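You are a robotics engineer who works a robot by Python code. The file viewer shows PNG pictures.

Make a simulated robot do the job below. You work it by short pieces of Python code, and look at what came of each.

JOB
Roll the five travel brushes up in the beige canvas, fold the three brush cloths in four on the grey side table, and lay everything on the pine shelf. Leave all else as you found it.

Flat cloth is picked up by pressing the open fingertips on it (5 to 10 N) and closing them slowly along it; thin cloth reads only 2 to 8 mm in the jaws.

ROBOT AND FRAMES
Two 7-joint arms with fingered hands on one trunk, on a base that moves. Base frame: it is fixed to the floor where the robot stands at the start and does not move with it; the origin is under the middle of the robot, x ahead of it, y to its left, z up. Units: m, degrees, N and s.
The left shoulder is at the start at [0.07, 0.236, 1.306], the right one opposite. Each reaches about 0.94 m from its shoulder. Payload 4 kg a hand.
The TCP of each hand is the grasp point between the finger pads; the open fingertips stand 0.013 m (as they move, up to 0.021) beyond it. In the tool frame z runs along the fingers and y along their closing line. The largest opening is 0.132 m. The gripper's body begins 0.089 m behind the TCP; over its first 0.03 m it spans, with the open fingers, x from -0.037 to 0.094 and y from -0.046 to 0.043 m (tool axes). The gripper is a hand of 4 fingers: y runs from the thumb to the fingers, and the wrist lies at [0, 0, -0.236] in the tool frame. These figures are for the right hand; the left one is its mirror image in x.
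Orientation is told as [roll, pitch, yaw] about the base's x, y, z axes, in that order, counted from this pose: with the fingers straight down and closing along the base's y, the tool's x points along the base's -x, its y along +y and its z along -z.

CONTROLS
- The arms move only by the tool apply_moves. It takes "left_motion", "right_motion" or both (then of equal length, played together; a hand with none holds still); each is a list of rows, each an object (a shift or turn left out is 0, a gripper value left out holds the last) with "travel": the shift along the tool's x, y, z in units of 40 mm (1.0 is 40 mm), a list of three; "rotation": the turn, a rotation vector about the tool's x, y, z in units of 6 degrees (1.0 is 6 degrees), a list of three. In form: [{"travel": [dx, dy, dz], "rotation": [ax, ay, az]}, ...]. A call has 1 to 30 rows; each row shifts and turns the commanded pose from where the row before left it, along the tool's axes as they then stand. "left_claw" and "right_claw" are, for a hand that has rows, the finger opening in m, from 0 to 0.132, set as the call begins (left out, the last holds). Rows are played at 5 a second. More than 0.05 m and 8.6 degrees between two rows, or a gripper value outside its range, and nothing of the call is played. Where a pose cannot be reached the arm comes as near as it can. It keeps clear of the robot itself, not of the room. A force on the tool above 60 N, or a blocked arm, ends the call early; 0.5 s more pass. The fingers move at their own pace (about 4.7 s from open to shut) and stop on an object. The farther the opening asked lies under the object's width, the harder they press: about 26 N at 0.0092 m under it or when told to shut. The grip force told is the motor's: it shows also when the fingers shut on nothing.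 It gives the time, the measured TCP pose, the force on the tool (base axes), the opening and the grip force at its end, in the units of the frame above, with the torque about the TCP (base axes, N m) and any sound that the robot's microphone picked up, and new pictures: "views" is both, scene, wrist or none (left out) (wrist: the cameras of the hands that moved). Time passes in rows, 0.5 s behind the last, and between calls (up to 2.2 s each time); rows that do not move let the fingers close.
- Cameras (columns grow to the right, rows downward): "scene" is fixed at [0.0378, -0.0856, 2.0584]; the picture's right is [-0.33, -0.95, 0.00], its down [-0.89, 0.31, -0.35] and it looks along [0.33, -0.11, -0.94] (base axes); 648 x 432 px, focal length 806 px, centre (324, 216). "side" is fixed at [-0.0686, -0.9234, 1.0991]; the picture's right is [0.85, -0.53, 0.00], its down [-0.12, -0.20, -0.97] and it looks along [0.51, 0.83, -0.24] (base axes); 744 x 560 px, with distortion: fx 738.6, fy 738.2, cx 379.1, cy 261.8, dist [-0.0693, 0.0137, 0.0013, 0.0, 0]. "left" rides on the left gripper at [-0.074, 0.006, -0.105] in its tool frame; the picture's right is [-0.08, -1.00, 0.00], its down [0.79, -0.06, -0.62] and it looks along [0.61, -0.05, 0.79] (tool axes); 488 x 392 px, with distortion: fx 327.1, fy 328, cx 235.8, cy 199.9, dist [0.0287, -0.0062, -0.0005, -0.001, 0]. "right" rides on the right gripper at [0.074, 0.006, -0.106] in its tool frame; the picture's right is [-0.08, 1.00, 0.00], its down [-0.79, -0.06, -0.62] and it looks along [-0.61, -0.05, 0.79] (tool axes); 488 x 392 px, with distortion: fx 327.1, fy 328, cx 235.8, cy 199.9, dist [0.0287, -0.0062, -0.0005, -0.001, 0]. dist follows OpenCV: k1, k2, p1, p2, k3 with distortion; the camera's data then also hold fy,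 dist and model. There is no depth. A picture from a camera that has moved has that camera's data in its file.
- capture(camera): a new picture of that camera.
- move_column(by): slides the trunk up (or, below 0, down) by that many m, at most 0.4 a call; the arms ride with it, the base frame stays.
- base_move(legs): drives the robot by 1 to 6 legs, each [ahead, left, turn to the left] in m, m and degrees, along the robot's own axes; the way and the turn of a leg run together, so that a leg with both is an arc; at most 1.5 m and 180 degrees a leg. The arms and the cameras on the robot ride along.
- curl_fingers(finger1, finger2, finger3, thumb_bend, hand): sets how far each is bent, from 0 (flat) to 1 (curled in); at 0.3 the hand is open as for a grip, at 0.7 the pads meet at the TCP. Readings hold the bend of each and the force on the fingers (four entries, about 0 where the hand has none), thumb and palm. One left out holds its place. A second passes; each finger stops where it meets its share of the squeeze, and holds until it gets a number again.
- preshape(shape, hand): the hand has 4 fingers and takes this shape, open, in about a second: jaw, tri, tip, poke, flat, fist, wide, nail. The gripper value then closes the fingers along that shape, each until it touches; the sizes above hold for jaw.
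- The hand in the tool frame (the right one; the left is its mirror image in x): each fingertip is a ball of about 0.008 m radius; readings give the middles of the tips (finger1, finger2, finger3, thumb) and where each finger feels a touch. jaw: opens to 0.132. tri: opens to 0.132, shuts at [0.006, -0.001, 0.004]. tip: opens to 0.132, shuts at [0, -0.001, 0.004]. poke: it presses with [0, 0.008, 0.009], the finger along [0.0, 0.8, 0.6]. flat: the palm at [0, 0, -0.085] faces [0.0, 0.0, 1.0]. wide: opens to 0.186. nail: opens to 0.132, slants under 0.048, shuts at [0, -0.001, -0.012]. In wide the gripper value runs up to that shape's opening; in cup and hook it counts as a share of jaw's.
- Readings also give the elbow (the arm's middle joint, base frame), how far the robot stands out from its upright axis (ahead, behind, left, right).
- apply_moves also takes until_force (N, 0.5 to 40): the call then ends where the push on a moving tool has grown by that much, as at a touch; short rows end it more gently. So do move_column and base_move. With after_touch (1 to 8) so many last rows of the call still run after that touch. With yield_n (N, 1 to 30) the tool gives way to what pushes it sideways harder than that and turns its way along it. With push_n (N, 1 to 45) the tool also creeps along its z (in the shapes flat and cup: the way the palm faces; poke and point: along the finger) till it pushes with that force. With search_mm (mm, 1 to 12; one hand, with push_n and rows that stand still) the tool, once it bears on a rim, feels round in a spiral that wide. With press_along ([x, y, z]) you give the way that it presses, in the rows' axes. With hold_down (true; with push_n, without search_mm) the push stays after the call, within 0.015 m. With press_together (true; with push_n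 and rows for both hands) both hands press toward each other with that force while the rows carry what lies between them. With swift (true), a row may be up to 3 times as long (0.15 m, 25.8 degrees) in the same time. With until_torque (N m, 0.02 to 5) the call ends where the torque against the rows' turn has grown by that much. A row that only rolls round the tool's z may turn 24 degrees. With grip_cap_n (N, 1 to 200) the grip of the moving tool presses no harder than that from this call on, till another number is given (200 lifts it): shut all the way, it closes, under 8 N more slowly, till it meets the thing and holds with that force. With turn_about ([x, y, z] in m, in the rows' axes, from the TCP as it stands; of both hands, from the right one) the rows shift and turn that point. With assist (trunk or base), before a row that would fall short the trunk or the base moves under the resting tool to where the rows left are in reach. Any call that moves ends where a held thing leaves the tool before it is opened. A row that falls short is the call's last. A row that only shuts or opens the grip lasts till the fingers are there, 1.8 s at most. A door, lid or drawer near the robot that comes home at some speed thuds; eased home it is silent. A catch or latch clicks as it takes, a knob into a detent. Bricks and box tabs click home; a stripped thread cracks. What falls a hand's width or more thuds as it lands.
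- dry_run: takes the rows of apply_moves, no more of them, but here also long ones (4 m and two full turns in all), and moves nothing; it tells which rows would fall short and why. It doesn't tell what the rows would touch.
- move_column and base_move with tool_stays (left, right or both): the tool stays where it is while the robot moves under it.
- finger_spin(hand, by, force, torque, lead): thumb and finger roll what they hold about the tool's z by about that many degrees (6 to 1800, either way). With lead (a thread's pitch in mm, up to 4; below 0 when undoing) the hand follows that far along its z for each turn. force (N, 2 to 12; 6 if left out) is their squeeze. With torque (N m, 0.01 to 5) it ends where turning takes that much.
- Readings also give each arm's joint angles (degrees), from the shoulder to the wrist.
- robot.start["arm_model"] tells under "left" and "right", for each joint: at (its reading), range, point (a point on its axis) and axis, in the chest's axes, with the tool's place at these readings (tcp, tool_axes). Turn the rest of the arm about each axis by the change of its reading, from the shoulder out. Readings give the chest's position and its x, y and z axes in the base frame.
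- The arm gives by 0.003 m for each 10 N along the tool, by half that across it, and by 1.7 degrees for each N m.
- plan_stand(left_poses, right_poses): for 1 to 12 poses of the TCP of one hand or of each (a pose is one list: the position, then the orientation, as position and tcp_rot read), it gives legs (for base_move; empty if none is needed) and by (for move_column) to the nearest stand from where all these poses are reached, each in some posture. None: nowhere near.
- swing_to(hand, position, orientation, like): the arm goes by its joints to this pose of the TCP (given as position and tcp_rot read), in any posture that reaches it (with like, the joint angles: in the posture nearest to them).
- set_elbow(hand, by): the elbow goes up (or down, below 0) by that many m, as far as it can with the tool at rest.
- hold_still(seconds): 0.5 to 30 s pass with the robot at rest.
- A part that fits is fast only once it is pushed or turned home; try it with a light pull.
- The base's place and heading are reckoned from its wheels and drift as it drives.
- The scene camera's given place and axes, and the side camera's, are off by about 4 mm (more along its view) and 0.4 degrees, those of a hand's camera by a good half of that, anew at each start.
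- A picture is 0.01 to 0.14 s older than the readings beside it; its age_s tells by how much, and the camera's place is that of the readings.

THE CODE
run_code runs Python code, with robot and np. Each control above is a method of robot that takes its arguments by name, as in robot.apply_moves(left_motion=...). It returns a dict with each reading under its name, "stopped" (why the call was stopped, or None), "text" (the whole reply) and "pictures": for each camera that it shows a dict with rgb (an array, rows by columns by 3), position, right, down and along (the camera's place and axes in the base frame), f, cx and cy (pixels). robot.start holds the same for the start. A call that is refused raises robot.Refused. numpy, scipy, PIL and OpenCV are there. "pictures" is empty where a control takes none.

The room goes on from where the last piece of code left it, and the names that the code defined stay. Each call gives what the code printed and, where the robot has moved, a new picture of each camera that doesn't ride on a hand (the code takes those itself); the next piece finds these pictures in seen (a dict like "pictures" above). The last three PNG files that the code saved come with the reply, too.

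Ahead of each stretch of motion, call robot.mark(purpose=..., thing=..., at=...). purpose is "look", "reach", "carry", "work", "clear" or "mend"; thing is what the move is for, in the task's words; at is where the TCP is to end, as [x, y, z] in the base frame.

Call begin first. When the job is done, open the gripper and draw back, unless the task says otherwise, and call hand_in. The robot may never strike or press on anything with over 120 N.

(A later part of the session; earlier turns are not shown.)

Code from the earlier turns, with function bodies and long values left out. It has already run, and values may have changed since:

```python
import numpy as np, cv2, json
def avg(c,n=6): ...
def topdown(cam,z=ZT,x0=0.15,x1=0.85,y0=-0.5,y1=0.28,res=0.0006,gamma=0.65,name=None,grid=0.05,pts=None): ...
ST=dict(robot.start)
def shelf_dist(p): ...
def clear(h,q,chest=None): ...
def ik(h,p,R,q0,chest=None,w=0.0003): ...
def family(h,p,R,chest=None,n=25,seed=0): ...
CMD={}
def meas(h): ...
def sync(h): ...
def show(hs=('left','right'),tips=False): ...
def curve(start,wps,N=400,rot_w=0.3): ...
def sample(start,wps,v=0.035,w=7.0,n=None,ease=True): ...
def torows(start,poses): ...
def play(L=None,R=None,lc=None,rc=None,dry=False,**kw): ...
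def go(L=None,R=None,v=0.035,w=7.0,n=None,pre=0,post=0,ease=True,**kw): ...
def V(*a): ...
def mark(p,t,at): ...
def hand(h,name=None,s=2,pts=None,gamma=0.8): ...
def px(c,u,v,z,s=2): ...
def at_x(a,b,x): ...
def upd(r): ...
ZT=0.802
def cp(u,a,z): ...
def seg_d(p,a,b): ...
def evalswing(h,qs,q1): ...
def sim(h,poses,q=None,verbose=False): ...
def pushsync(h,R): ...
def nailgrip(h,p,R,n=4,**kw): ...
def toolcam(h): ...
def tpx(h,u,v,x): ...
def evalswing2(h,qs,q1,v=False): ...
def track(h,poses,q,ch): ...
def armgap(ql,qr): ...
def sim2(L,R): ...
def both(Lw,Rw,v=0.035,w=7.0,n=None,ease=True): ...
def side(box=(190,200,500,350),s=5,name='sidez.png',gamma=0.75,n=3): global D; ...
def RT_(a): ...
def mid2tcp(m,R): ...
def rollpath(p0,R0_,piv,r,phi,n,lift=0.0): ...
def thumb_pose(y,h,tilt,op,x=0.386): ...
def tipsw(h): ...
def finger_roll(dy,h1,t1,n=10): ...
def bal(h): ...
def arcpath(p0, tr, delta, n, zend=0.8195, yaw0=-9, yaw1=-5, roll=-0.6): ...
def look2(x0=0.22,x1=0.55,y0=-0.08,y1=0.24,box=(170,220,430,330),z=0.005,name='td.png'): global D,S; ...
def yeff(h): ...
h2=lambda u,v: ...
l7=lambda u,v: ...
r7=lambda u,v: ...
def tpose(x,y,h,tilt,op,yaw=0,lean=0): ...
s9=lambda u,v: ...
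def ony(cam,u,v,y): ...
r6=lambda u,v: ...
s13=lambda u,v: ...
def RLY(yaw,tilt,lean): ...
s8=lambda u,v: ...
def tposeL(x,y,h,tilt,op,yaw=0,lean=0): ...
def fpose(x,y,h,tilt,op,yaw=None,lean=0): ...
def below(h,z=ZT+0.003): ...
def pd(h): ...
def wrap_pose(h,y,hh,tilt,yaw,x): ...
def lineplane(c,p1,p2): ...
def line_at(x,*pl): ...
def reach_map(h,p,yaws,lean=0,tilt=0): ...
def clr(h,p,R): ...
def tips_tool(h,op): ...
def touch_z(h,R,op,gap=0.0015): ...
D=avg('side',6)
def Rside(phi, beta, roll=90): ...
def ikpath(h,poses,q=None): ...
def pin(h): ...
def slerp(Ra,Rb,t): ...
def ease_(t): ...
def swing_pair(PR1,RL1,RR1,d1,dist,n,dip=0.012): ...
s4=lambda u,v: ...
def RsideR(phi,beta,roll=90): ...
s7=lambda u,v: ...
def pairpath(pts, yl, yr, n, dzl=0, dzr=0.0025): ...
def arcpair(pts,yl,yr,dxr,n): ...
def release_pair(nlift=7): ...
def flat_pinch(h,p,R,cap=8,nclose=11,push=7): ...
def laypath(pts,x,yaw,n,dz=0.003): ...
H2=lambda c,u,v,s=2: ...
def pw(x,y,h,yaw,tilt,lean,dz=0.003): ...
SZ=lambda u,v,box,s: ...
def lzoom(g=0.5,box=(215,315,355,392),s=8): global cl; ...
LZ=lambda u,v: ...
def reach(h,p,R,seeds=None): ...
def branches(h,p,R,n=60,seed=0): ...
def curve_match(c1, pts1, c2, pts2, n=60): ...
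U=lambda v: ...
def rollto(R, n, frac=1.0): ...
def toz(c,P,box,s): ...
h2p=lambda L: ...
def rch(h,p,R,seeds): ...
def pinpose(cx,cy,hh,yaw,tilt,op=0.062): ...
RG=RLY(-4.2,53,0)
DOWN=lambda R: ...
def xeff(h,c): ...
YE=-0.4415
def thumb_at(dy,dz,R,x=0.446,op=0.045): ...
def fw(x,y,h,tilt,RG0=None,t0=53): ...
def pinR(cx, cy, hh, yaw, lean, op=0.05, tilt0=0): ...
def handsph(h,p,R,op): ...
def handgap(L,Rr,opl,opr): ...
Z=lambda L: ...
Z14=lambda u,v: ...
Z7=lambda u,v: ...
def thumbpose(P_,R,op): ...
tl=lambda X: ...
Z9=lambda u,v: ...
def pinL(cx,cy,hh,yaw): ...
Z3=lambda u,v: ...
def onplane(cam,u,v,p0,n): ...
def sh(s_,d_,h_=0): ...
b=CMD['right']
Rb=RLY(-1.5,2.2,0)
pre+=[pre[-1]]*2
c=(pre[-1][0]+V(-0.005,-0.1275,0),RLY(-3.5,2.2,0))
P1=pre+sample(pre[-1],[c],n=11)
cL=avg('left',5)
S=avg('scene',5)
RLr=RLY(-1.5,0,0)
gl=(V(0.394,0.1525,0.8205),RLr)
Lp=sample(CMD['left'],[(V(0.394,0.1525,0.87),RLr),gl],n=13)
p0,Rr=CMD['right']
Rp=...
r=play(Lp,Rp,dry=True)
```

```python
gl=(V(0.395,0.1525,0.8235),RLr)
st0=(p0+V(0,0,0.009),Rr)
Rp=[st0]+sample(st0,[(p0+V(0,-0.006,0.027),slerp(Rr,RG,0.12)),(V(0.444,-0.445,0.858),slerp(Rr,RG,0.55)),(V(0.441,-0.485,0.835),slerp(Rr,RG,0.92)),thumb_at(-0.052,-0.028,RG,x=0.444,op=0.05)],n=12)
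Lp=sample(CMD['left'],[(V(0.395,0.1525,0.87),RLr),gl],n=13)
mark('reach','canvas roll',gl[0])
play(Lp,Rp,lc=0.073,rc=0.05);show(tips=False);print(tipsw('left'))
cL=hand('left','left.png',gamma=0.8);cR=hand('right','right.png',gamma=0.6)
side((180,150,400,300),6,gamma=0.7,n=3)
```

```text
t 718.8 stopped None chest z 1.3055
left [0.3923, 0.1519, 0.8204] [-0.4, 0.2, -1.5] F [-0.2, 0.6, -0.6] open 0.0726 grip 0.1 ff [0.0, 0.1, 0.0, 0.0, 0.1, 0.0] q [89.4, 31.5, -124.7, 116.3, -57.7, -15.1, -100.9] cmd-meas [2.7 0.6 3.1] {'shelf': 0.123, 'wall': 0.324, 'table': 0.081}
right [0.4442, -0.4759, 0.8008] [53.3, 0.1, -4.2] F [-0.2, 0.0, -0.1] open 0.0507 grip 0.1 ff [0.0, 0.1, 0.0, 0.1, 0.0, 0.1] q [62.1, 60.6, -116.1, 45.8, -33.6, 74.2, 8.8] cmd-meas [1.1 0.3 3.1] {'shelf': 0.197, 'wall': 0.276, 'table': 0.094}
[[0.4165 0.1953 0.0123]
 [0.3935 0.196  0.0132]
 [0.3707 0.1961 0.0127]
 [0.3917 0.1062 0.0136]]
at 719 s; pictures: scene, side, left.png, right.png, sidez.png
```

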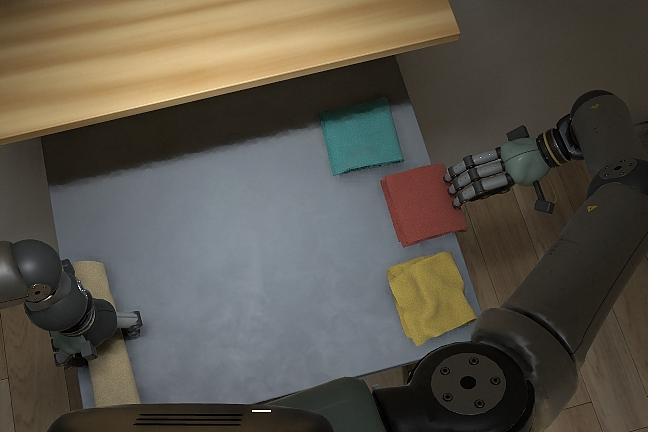

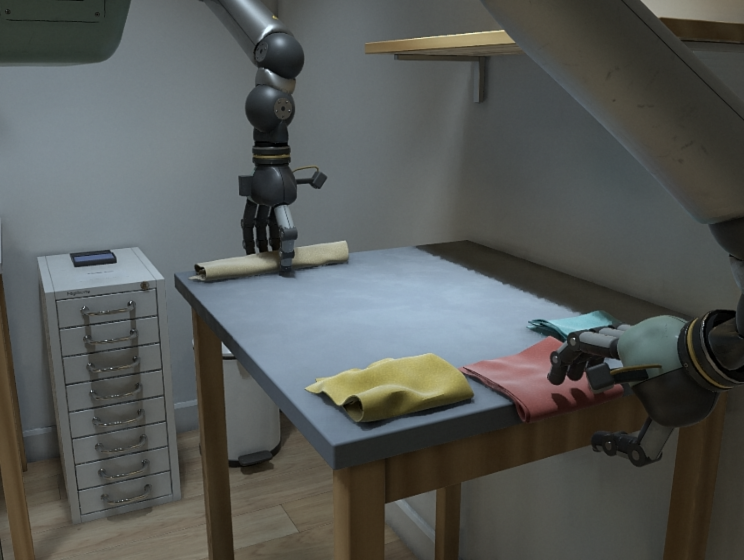

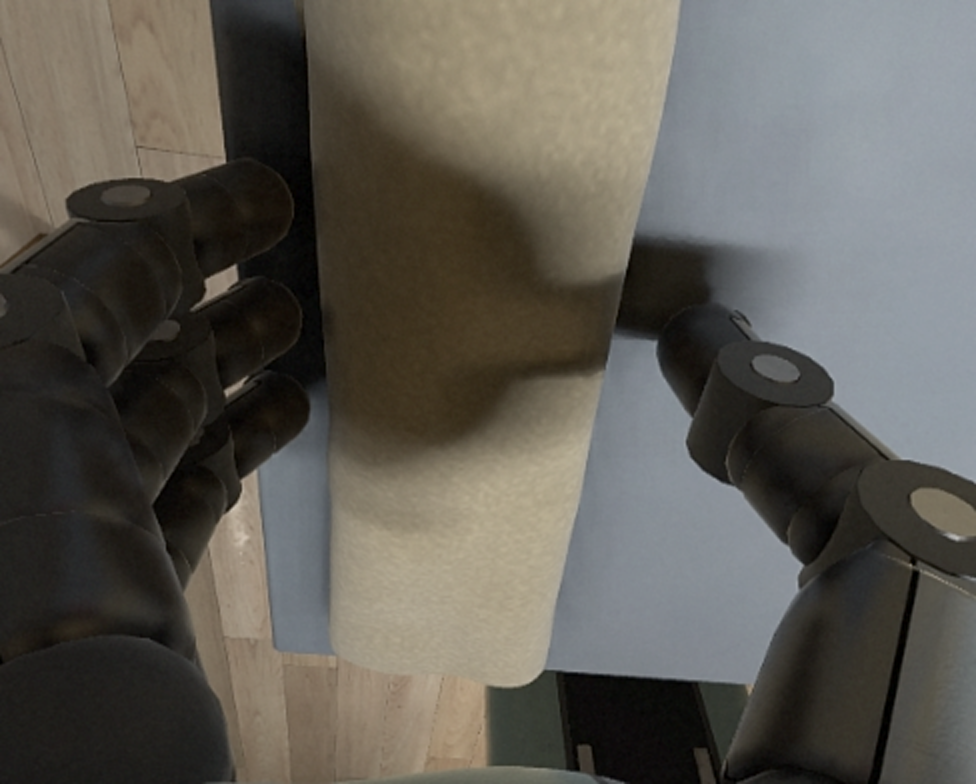

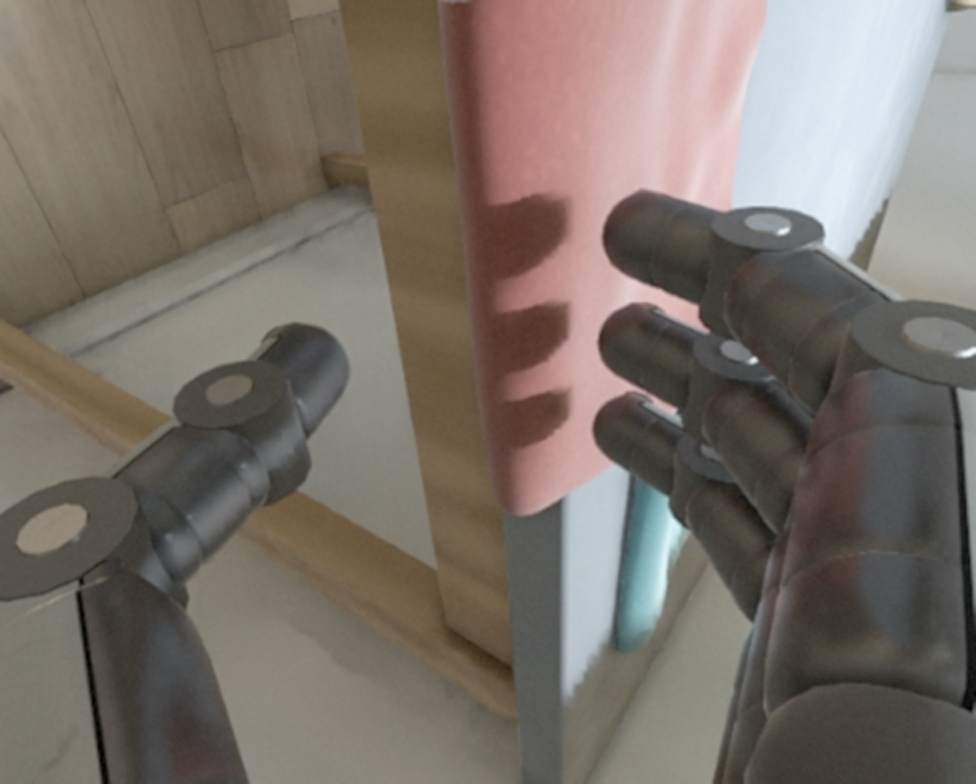

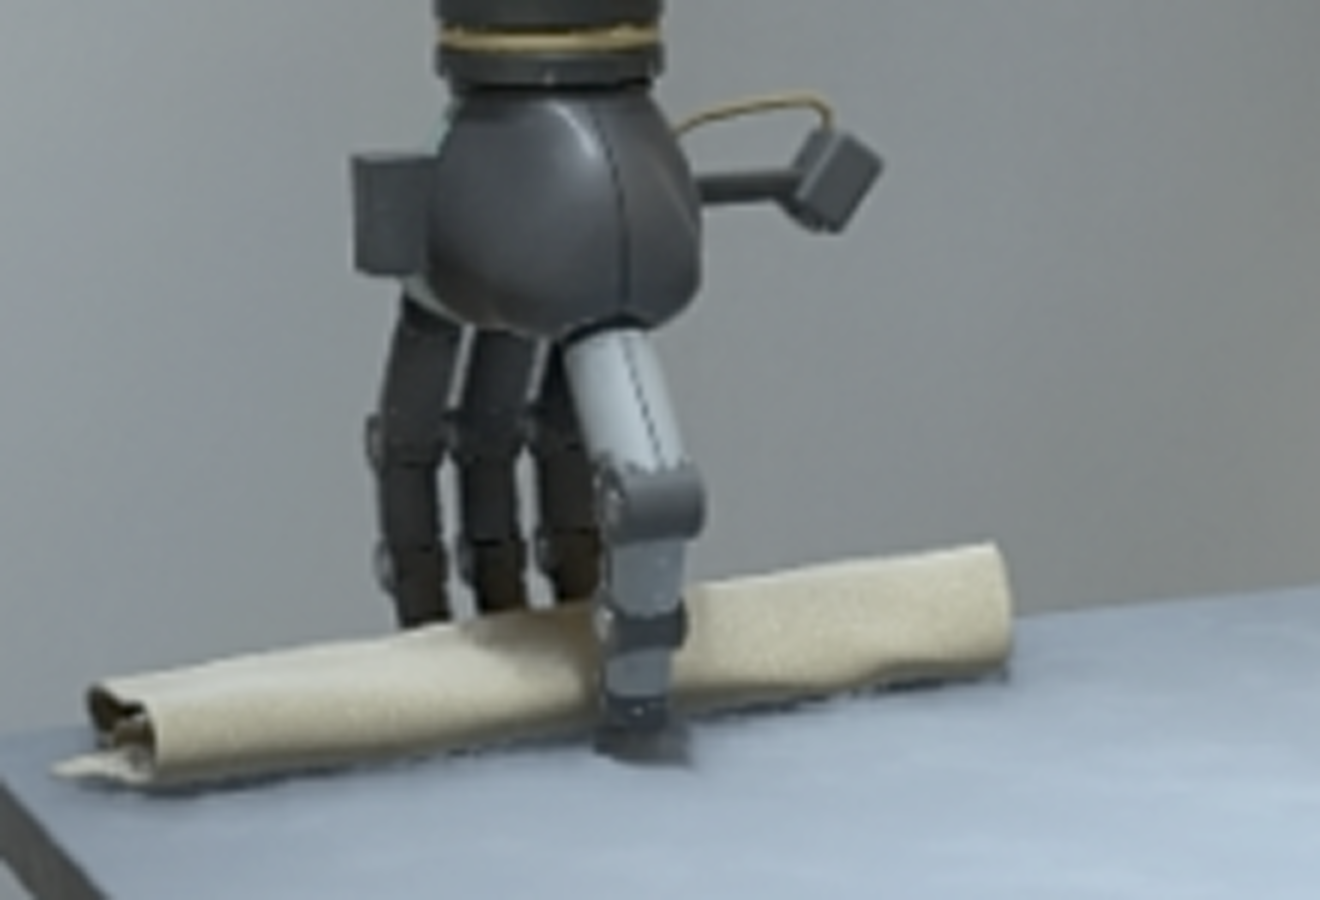

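```python
p,R=CMD['left'];R=RLY(-1.5,0.6,0)
mark('reach','canvas roll',p+V(0,0,-0.005))
play(L=[(p+V(0,0,-0.0015*k),R) for k in (1,2,3,4)],until_force=2.0);show(['left']);print(tipsw('left'))
```

```text
t 719.9 stopped None chest z 1.3055
left [0.3927, 0.1523, 0.8152] [0.5, 0.0, -1.4] F [-0.5, 0.8, -0.4] open 0.0726 grip 0.0 ff [0.1, 0.0, 0.0, 0.0, 0.1, 0.1] q [88.8, 30.5, -124.9, 115.5, -58.0, -15.7, -100.5] cmd-meas [2.3 0.2 2.3] {'shelf': 0.123, 'wall': 0.324, 'table': 0.076}
[[0.4169 0.1959 0.0079]
 [0.3939 0.1965 0.0087]
 [0.3711 0.1966 0.0081]
 [0.3922 0.1066 0.0077]]
at 720 s; pictures: scene, side
```

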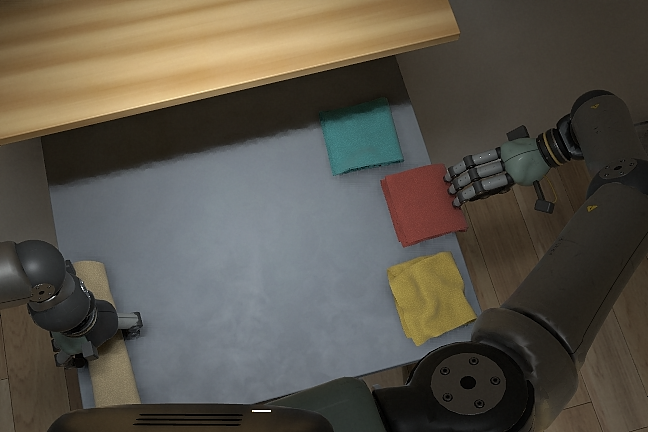

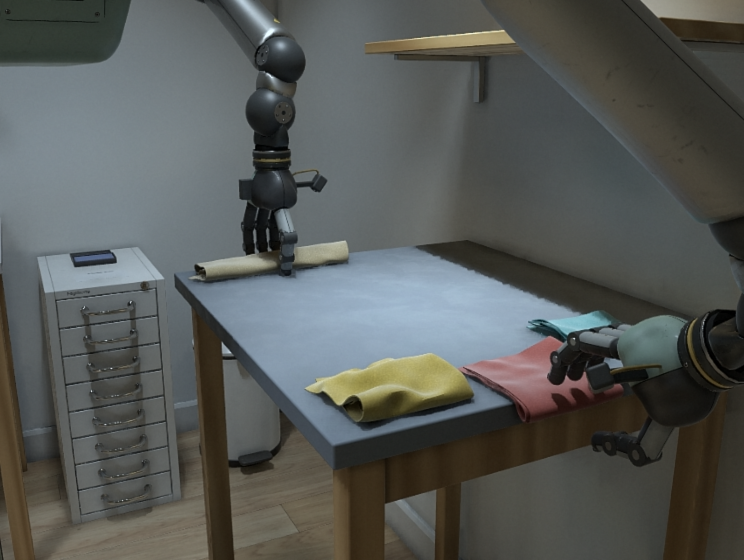

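```python
p,R=CMD['left'];g=(p+V(0,0,-0.0015),R)
mark('reach','canvas roll',g[0])
play(L=[g]*20,lc=0,grip_cap_n=7);show(['left'],True);print(tipsw('left'),ST.get('left_touch'))
cL=hand('left','left.png',gamma=0.7)
side((180,150,400,300),6,gamma=0.7,n=3)
```

```text
t 724.1 stopped None chest z 1.3055
left [0.3929, 0.1525, 0.8156] [0.4, 0.0, -1.4] F [-0.6, 2.6, 6.9] open 0.0351 grip 7.1 ff [1.4, 1.5, 1.2, 0.0, 0.1, 0.1] q [88.8, 30.6, -124.9, 115.5, -58.0, -15.7, -100.6] cmd-meas [2.1 0.  0.4] {'shelf': 0.123, 'wall': 0.324, 'table': 0.076}
   tips [[-0.023, 0.0047, 0.0065], [0.0001, 0.0057, 0.0064], [0.0228, 0.0068, 0.006], [-0.0001, -0.052, 0.0024]] bend [0.71, 0.7, 0.7, 0.47]
[[0.416  0.1567 0.0071]
 [0.3929 0.1582 0.0072]
 [0.3703 0.1599 0.0076]
 [0.3917 0.1005 0.0108]] [[-0.0219, 0.0024, 0.0131], [0.0014, 0.0049, 0.0152], [0.0241, 0.0045, 0.0152], None]
at 724 s; pictures: scene, side, left.png, sidez.png
```

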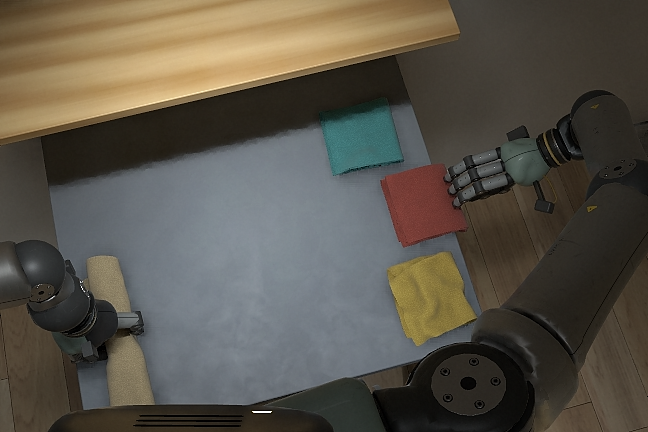

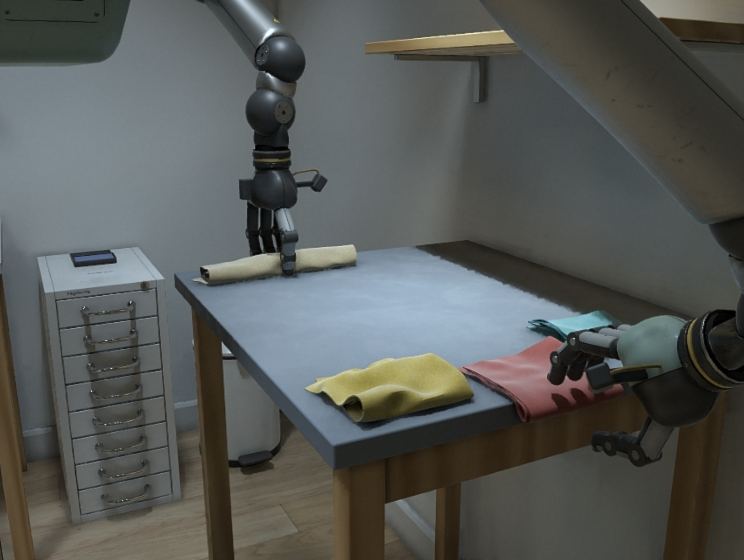

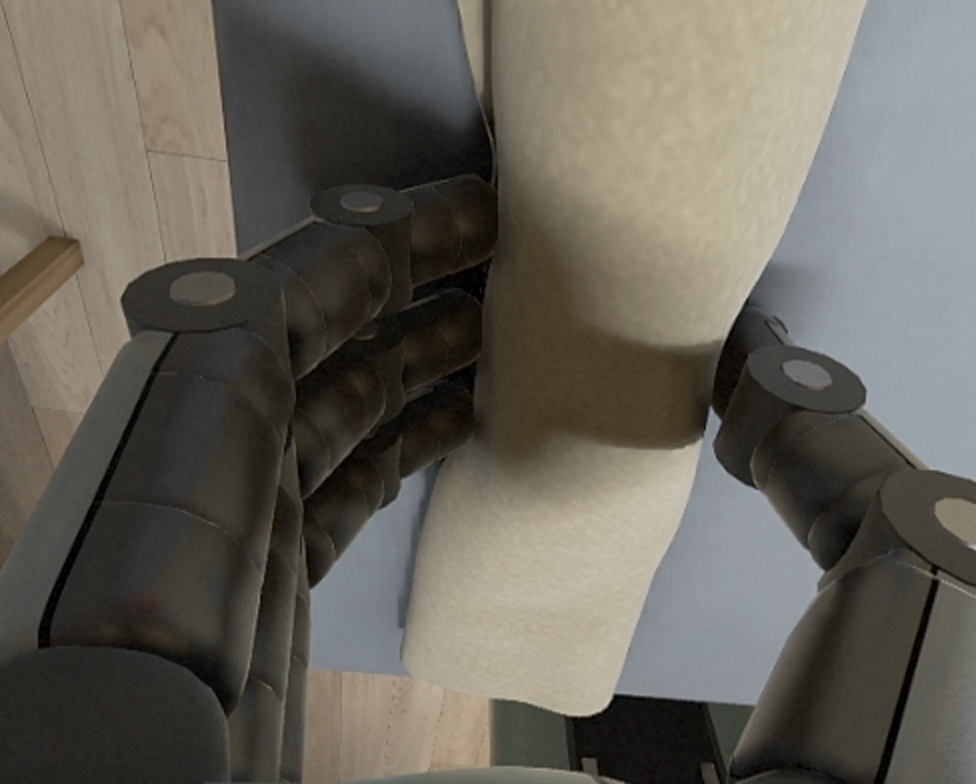

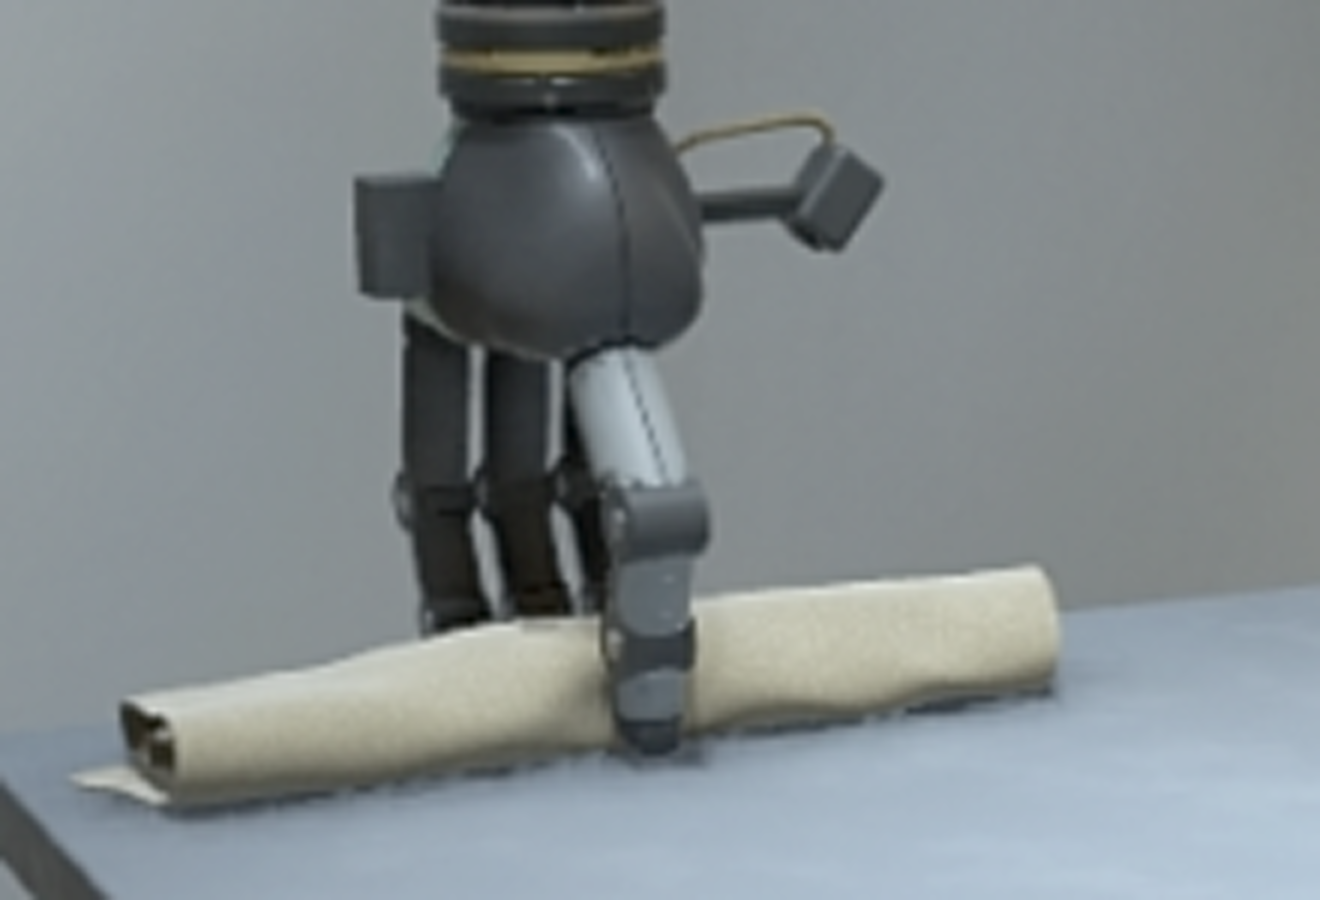

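```python
p,R=CMD['left']
play(L=[(p+V(0,0,0.0008*min(k,4)),R) for k in range(1,13)]);show(['left'],True);print(tipsw('left'),ST.get('left_touch'))
cL=hand('left','left.png',gamma=0.7)
side((180,150,400,300),6,gamma=0.7,n=3)
```

```text
t 726.7 stopped None chest z 1.3055
left [0.3925, 0.1521, 0.816] [0.3, 0.0, -1.4] F [0.1, 1.5, 2.0] open 0.0348 grip 6.7 ff [0.3, 0.1, 0.0, 0.1, 0.2, 0.0] q [88.9, 30.7, -124.8, 115.7, -58.0, -15.6, -100.5] cmd-meas [2.5 0.4 3.2] {'shelf': 0.123, 'wall': 0.324, 'table': 0.077}
   tips [[-0.023, 0.0047, 0.0065], [0.0001, 0.0057, 0.0064], [0.0228, 0.0068, 0.006], [0.0002, -0.0525, 0.0039]] bend [0.71, 0.7, 0.7, 0.47]
[[0.4156 0.1563 0.0075]
 [0.3925 0.1578 0.0076]
 [0.3699 0.1595 0.008 ]
 [0.391  0.0996 0.0098]] [[-0.0236, -0.0012, 0.0064], None, None, None]
at 727 s; pictures: scene, side, left.png, sidez.png
```

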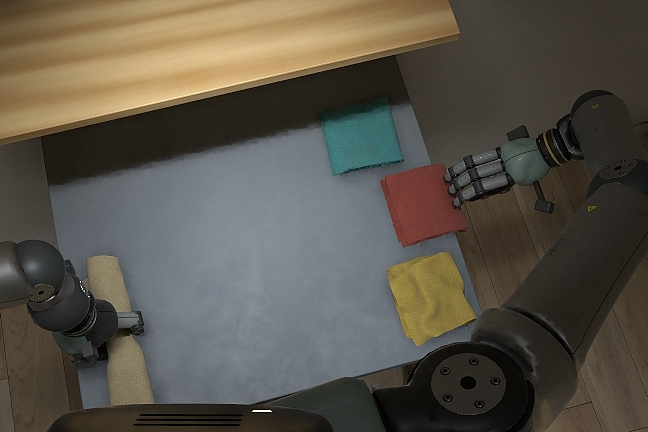

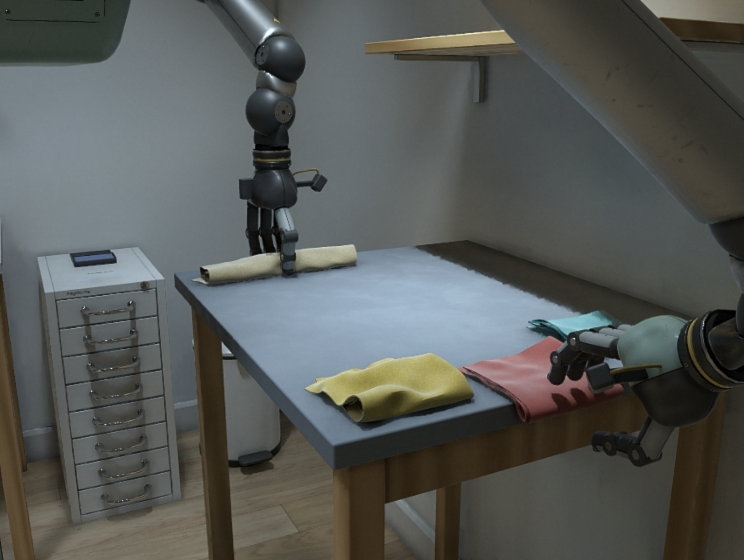

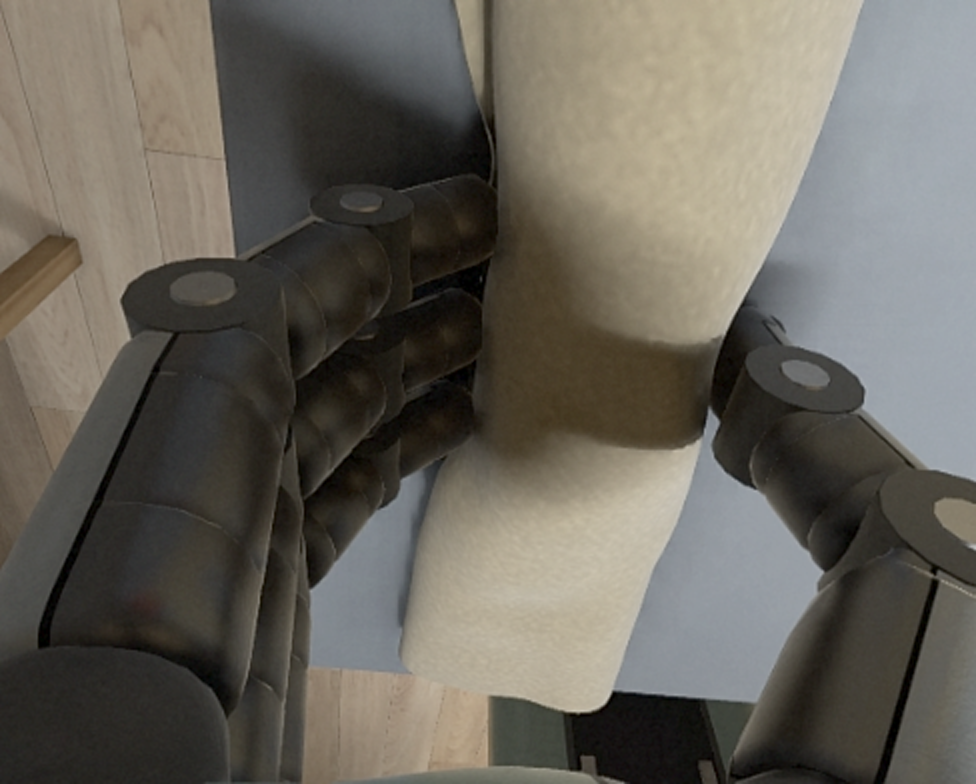

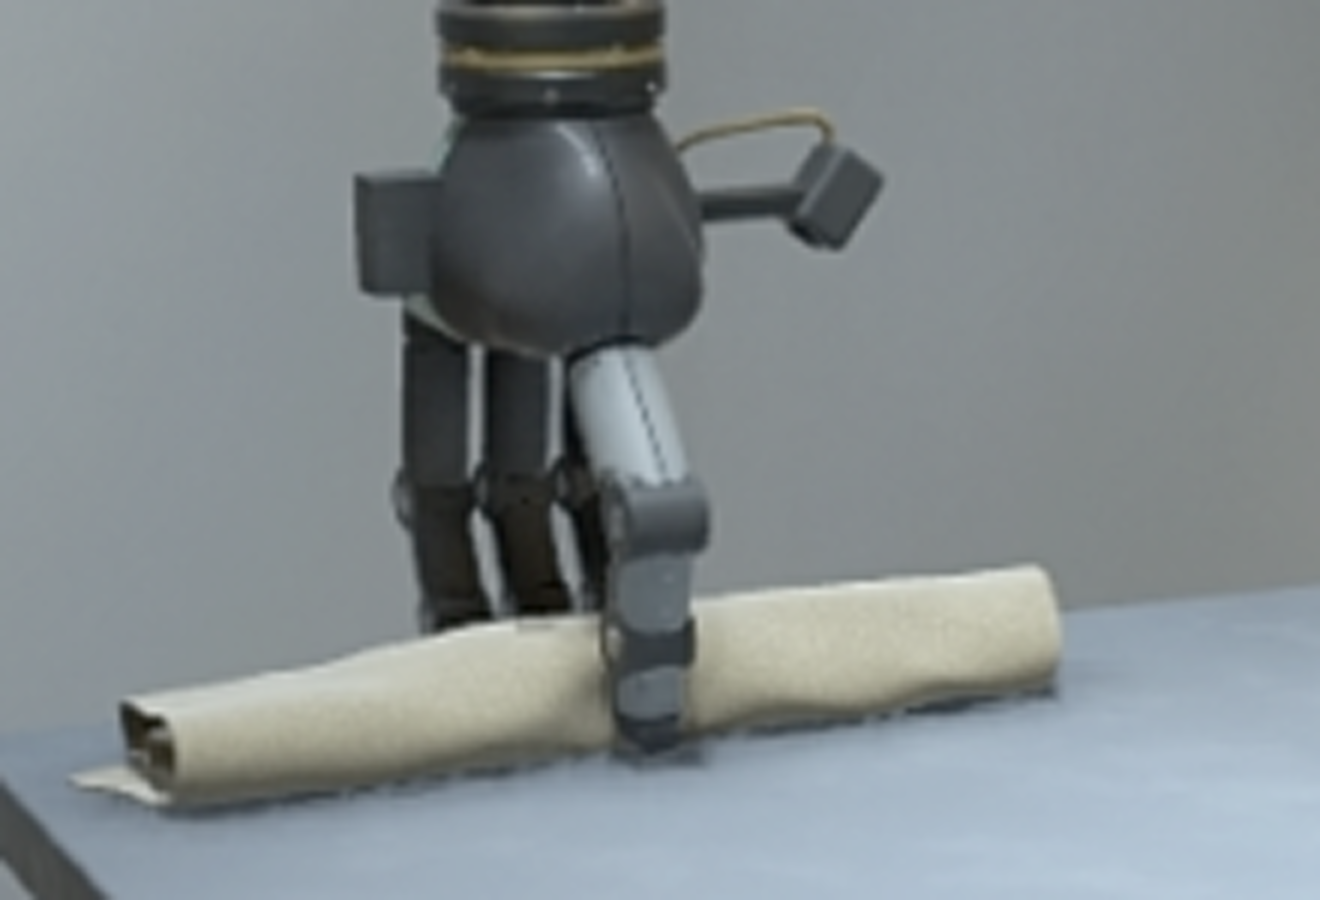

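```python
p,R=CMD['left']
mark('carry','canvas roll',sh(0.465,0.165,0.02))
play(L=[(p+V(0,0,0.0006*k),R) for k in range(1,11)],lc=0,grip_cap_n=9);show(['left'],True);print(tipsw('left'),ST.get('left_touch'))
cL=hand('left','left.png',gamma=0.7)
side((180,150,400,300),6,gamma=0.7,n=3)
```

```text
t 729.2 stopped None chest z 1.3055
left [0.3927, 0.1517, 0.8224] [0.4, 0.0, -1.4] F [-0.3, 0.9, 0.8] open 0.0213 grip 9.2 ff [0.0, 0.0, 0.1, 0.1, 0.1, 0.0] q [89.6, 30.8, -124.4, 116.4, -58.7, -15.2, -99.9] cmd-meas [2.3 0.8 2.8] {'shelf': 0.123, 'wall': 0.323, 'table': 0.084}
   tips [[-0.0232, -0.0037, 0.0047], [0.0005, -0.0021, 0.0036], [0.0229, -0.0007, 0.0055], [0.0002, -0.0392, 0.003]] bend [0.74, 0.74, 0.73, 0.52]
[[0.4158 0.1475 0.0157]
 [0.3921 0.1496 0.0168]
 [0.3698 0.1516 0.0149]
 [0.3915 0.1125 0.0171]] None
at 730 s; pictures: scene, side, left.png, sidez.png
```

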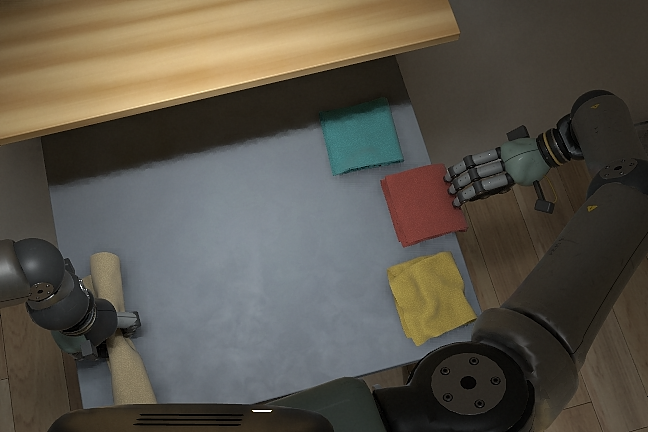

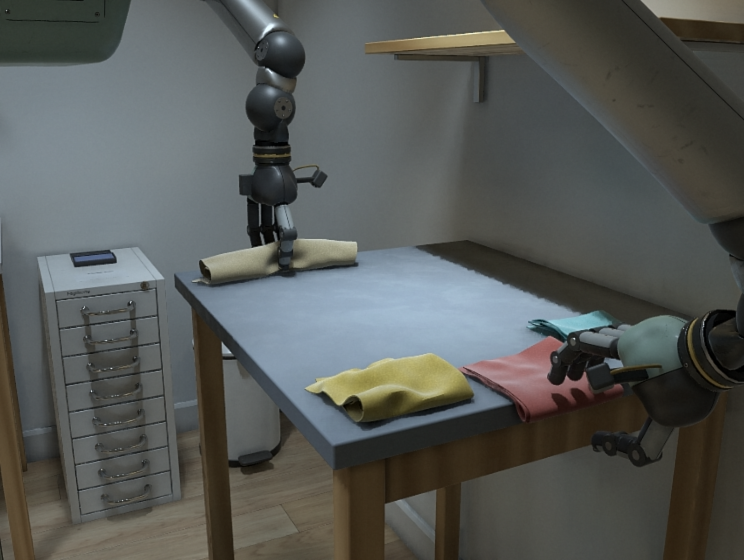

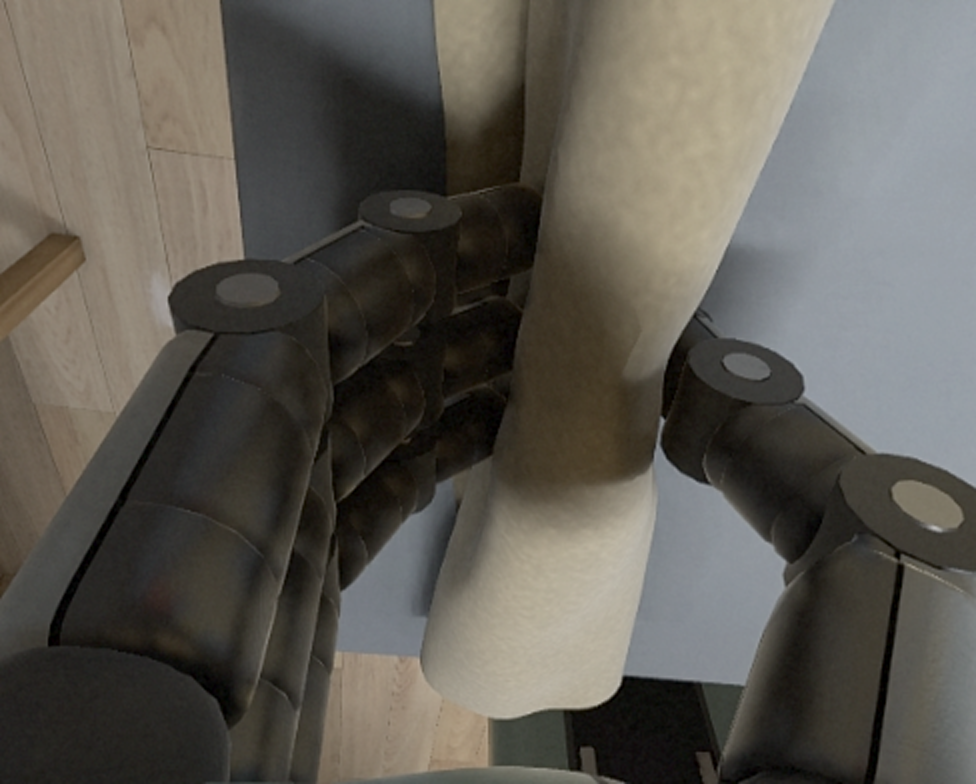

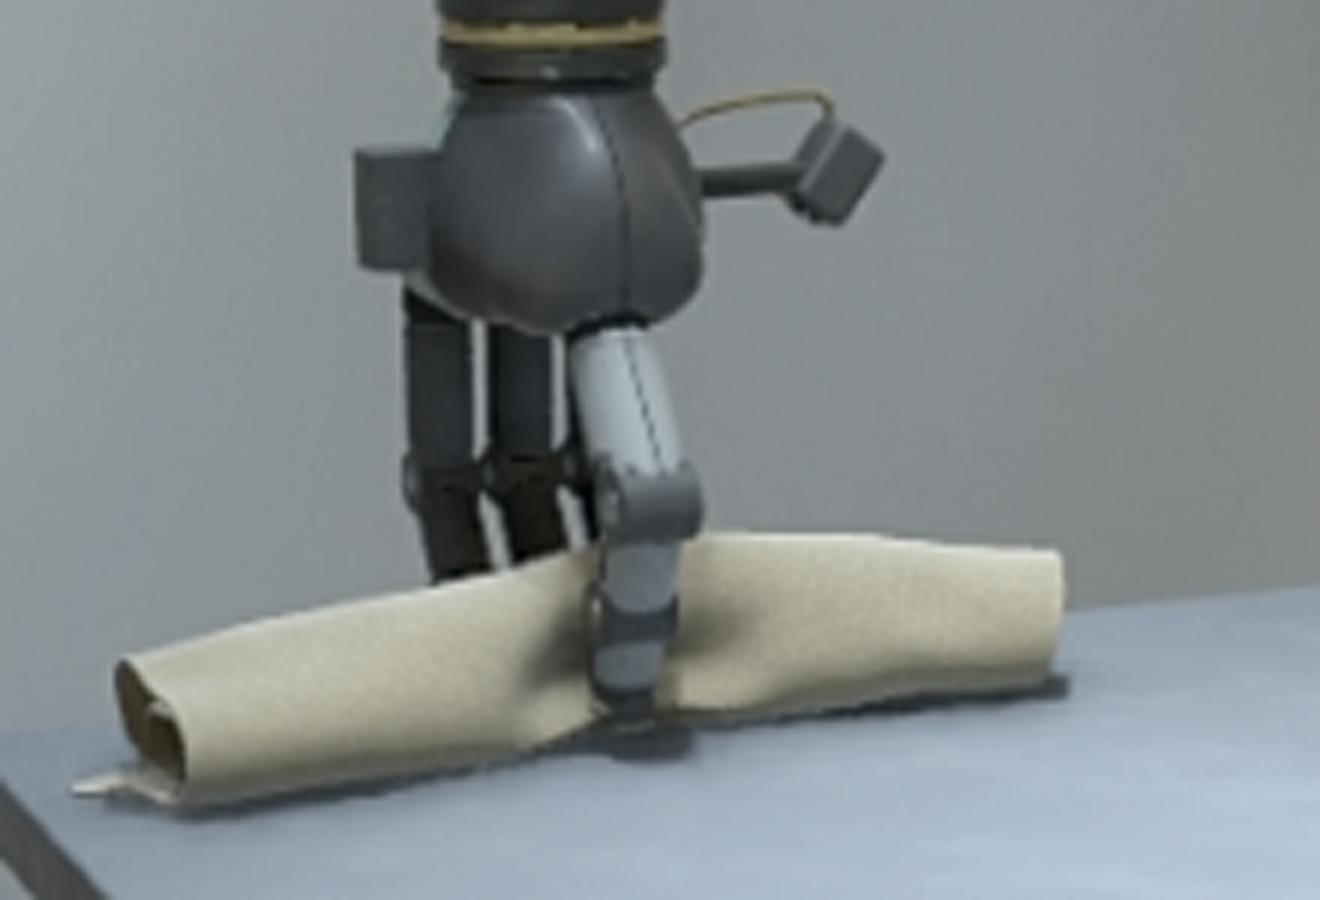

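```python
p,R=CMD['left']
dz=np.cumsum([0.001,0.001,0.0015,0.0015,0.002,0.003,0.004,0.006,0.009,0.012,0.015,0.017,0.017,0.014,0.009,0.004])
play(L=[(p+V(0,0,z),R) for z in dz]);show(['left'],True);print(tipsw('left'))
cL=hand('left','left.png',gamma=0.7)
side((160,110,400,300),5,gamma=0.7,n=3)
```

```text
t 733.1 stopped None chest z 1.3046
left [0.3926, 0.1525, 0.9388] [0.6, 0.0, -1.5] F [-0.3, 0.6, -1.2] open 0.0165 grip 9.2 ff [0.0, 0.0, 0.1, 0.1, 0.1, 0.0] q [103.8, 34.7, -117.6, 128.0, -68.1, -2.9, -91.4] cmd-meas [2.4 0.  3.4] {'shelf': 0.127, 'wall': 0.324, 'table': 0.2}
   tips [[-0.0227, -0.0044, 0.0041], [-0.0005, -0.0029, 0.004], [0.0226, -0.0032, 0.0039], [-0.0004, -0.0318, 0.0034]] bend [0.74, 0.74, 0.74, 0.55]
[[0.4152 0.1476 0.1327]
 [0.393  0.1496 0.1328]
 [0.3699 0.1499 0.1329]
 [0.3922 0.1207 0.1331]]
at 734 s; pictures: scene, side, left.png, sidez.png
```

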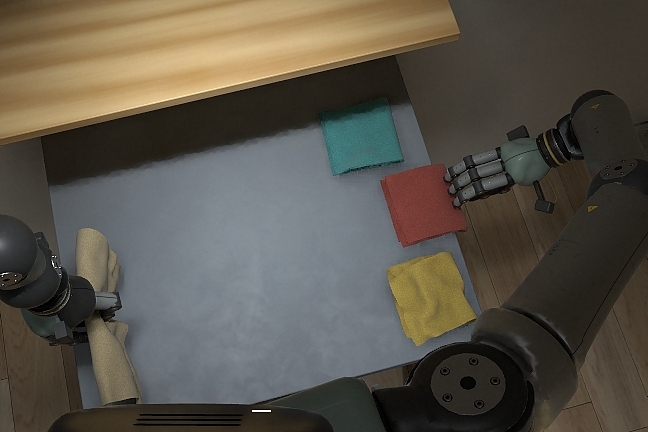

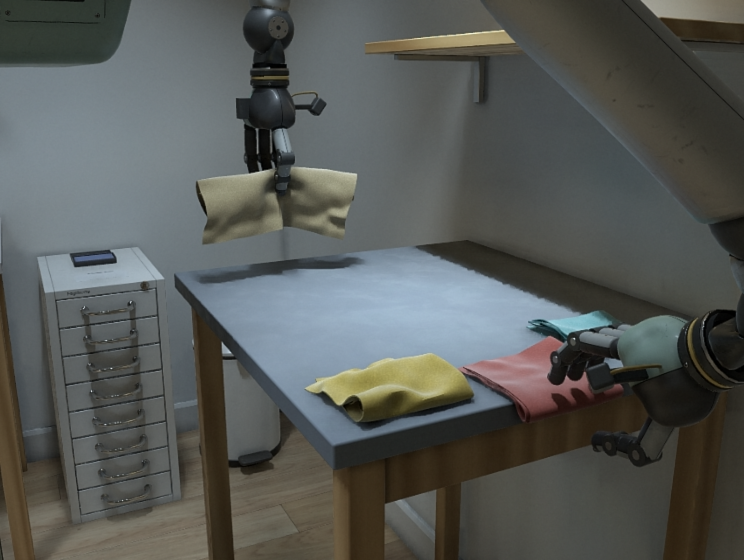

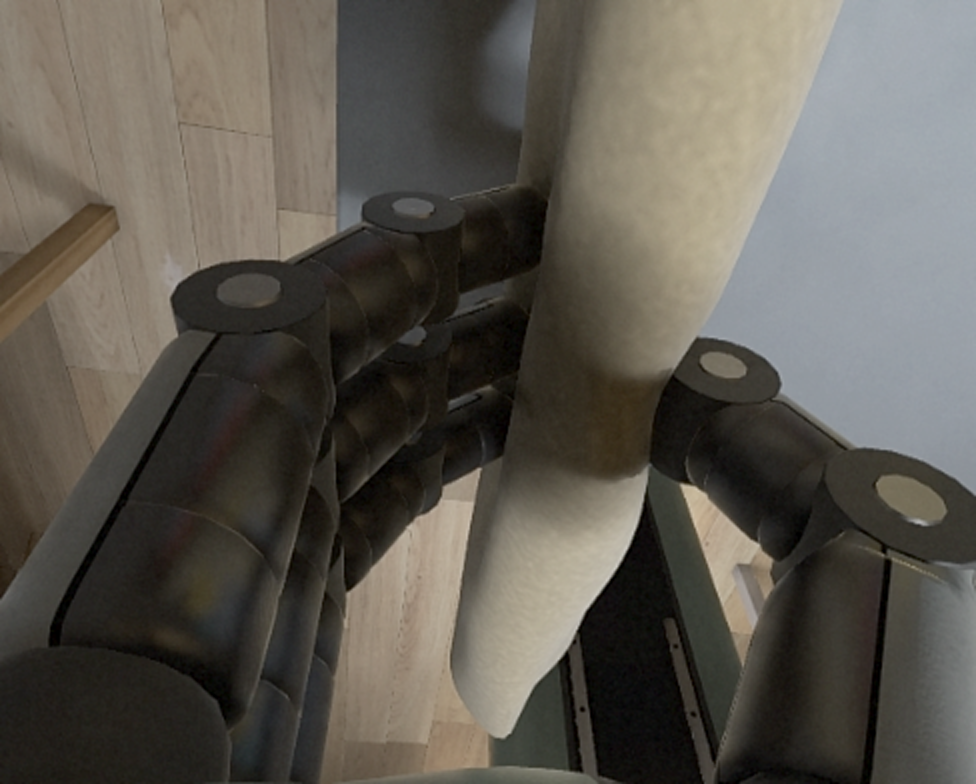

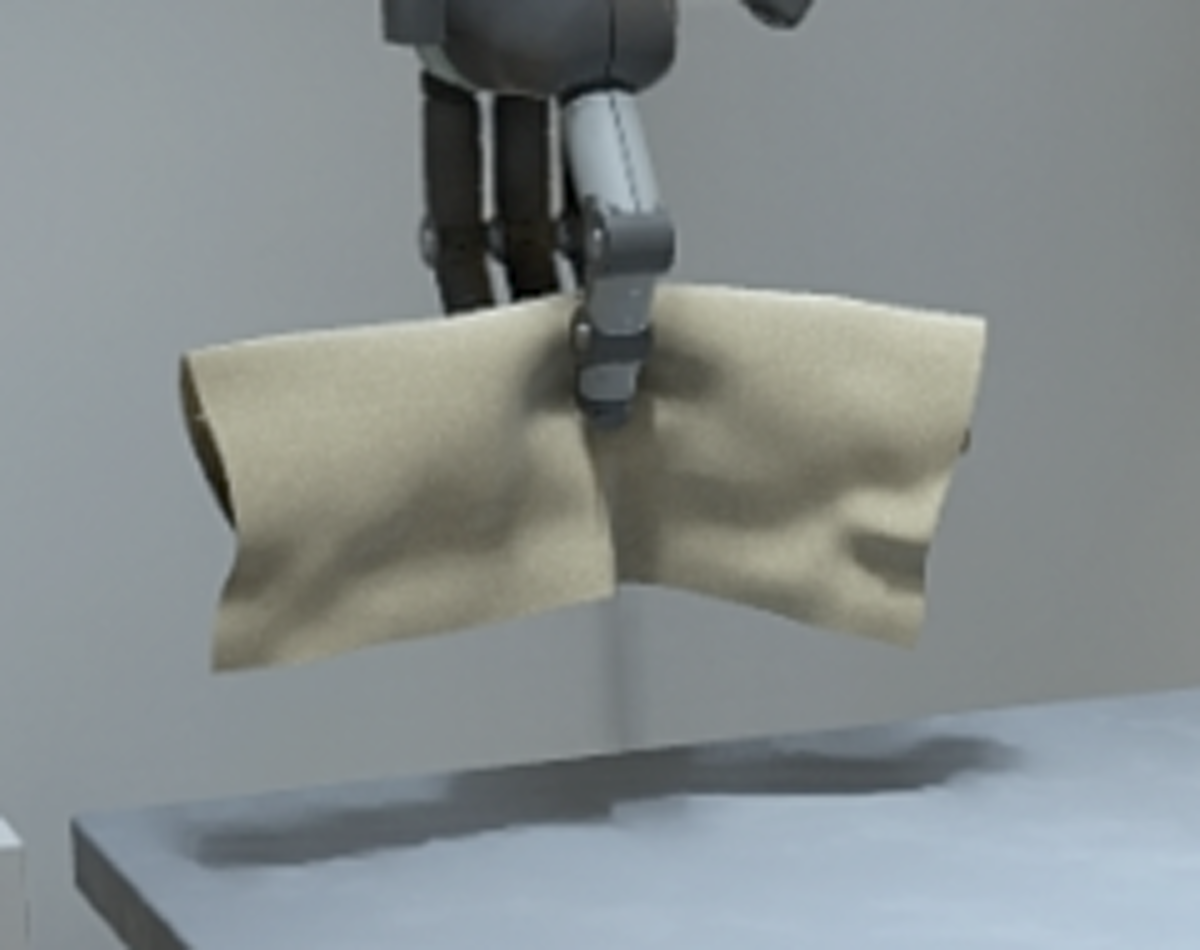

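```python
Zs=lambda u,v:SZ(u,v,(160,110),5);pl,Rl=meas('left')
for nm,(u,v),y in (('near top',(190,355),0.13),('near body',(235,525),0.135),('near tail',(212,672),0.12),('mid tail',(615,595),0.11),('far tail',(918,645),0.11),('far body',(968,445),0.13),('far top',(985,320),0.13)):
    X_=ony(D,*Zs(u,v),y)+[0,0,ZT];print(nm,(X_-pl).round(3))
RS=RLY(85.8,0,4)
Wp=[(V(0.405,0.125,1.04),RLY(28,0,0)),(V(0.435,0.07,1.17),RLY(68,0,2)),(sh(0.463,-0.075,0.056),RS)]
Lp=sample(CMD['left'],Wp,n=20)
for p,R in Lp:
    pts=np.array([p+R@V(x,y,z) for x in (-0.135,0,0.135) for y in (-0.05,0.0) for z in (-0.04,0.0,0.045,0.085)]);print(round(float(shelf_dist(pts).min()),3),end=' ')
sim2(Lp,[CMD['right']]*len(Lp));r=play(L=Lp,dry=True)
```

```text
near top [-0.122 -0.022  0.022]
near body [-0.109 -0.017 -0.031]
near tail [-0.124 -0.032 -0.071]
mid tail [ 0.003 -0.042 -0.06 ]
far tail [ 0.11  -0.042 -0.087]
far body [ 0.14  -0.022 -0.027]
far top [ 0.147 -0.022  0.015]
0.163 0.149 0.133 0.117 0.101 0.086 0.071 0.057 0.046 0.038 0.038 0.041 0.043 0.046 0.049 0.048 0.042 0.033 0.026 0.02 gap 0.351 shelf 0.088 table 0.095 err 0.0 [ 130.   13. -104.   95.  -82.   35.  -13.] [  63.   60. -117.   45.  -34.   75.    9.]
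every row is in reach
left fingertips at the last pose, as now bent (base frame): [[0.499, 0.048, 1.212], [0.497, 0.025, 1.212], [0.495, 0.002, 1.212], [0.526, 0.023, 1.215]]
at 734 s; pictures: scene, side
```

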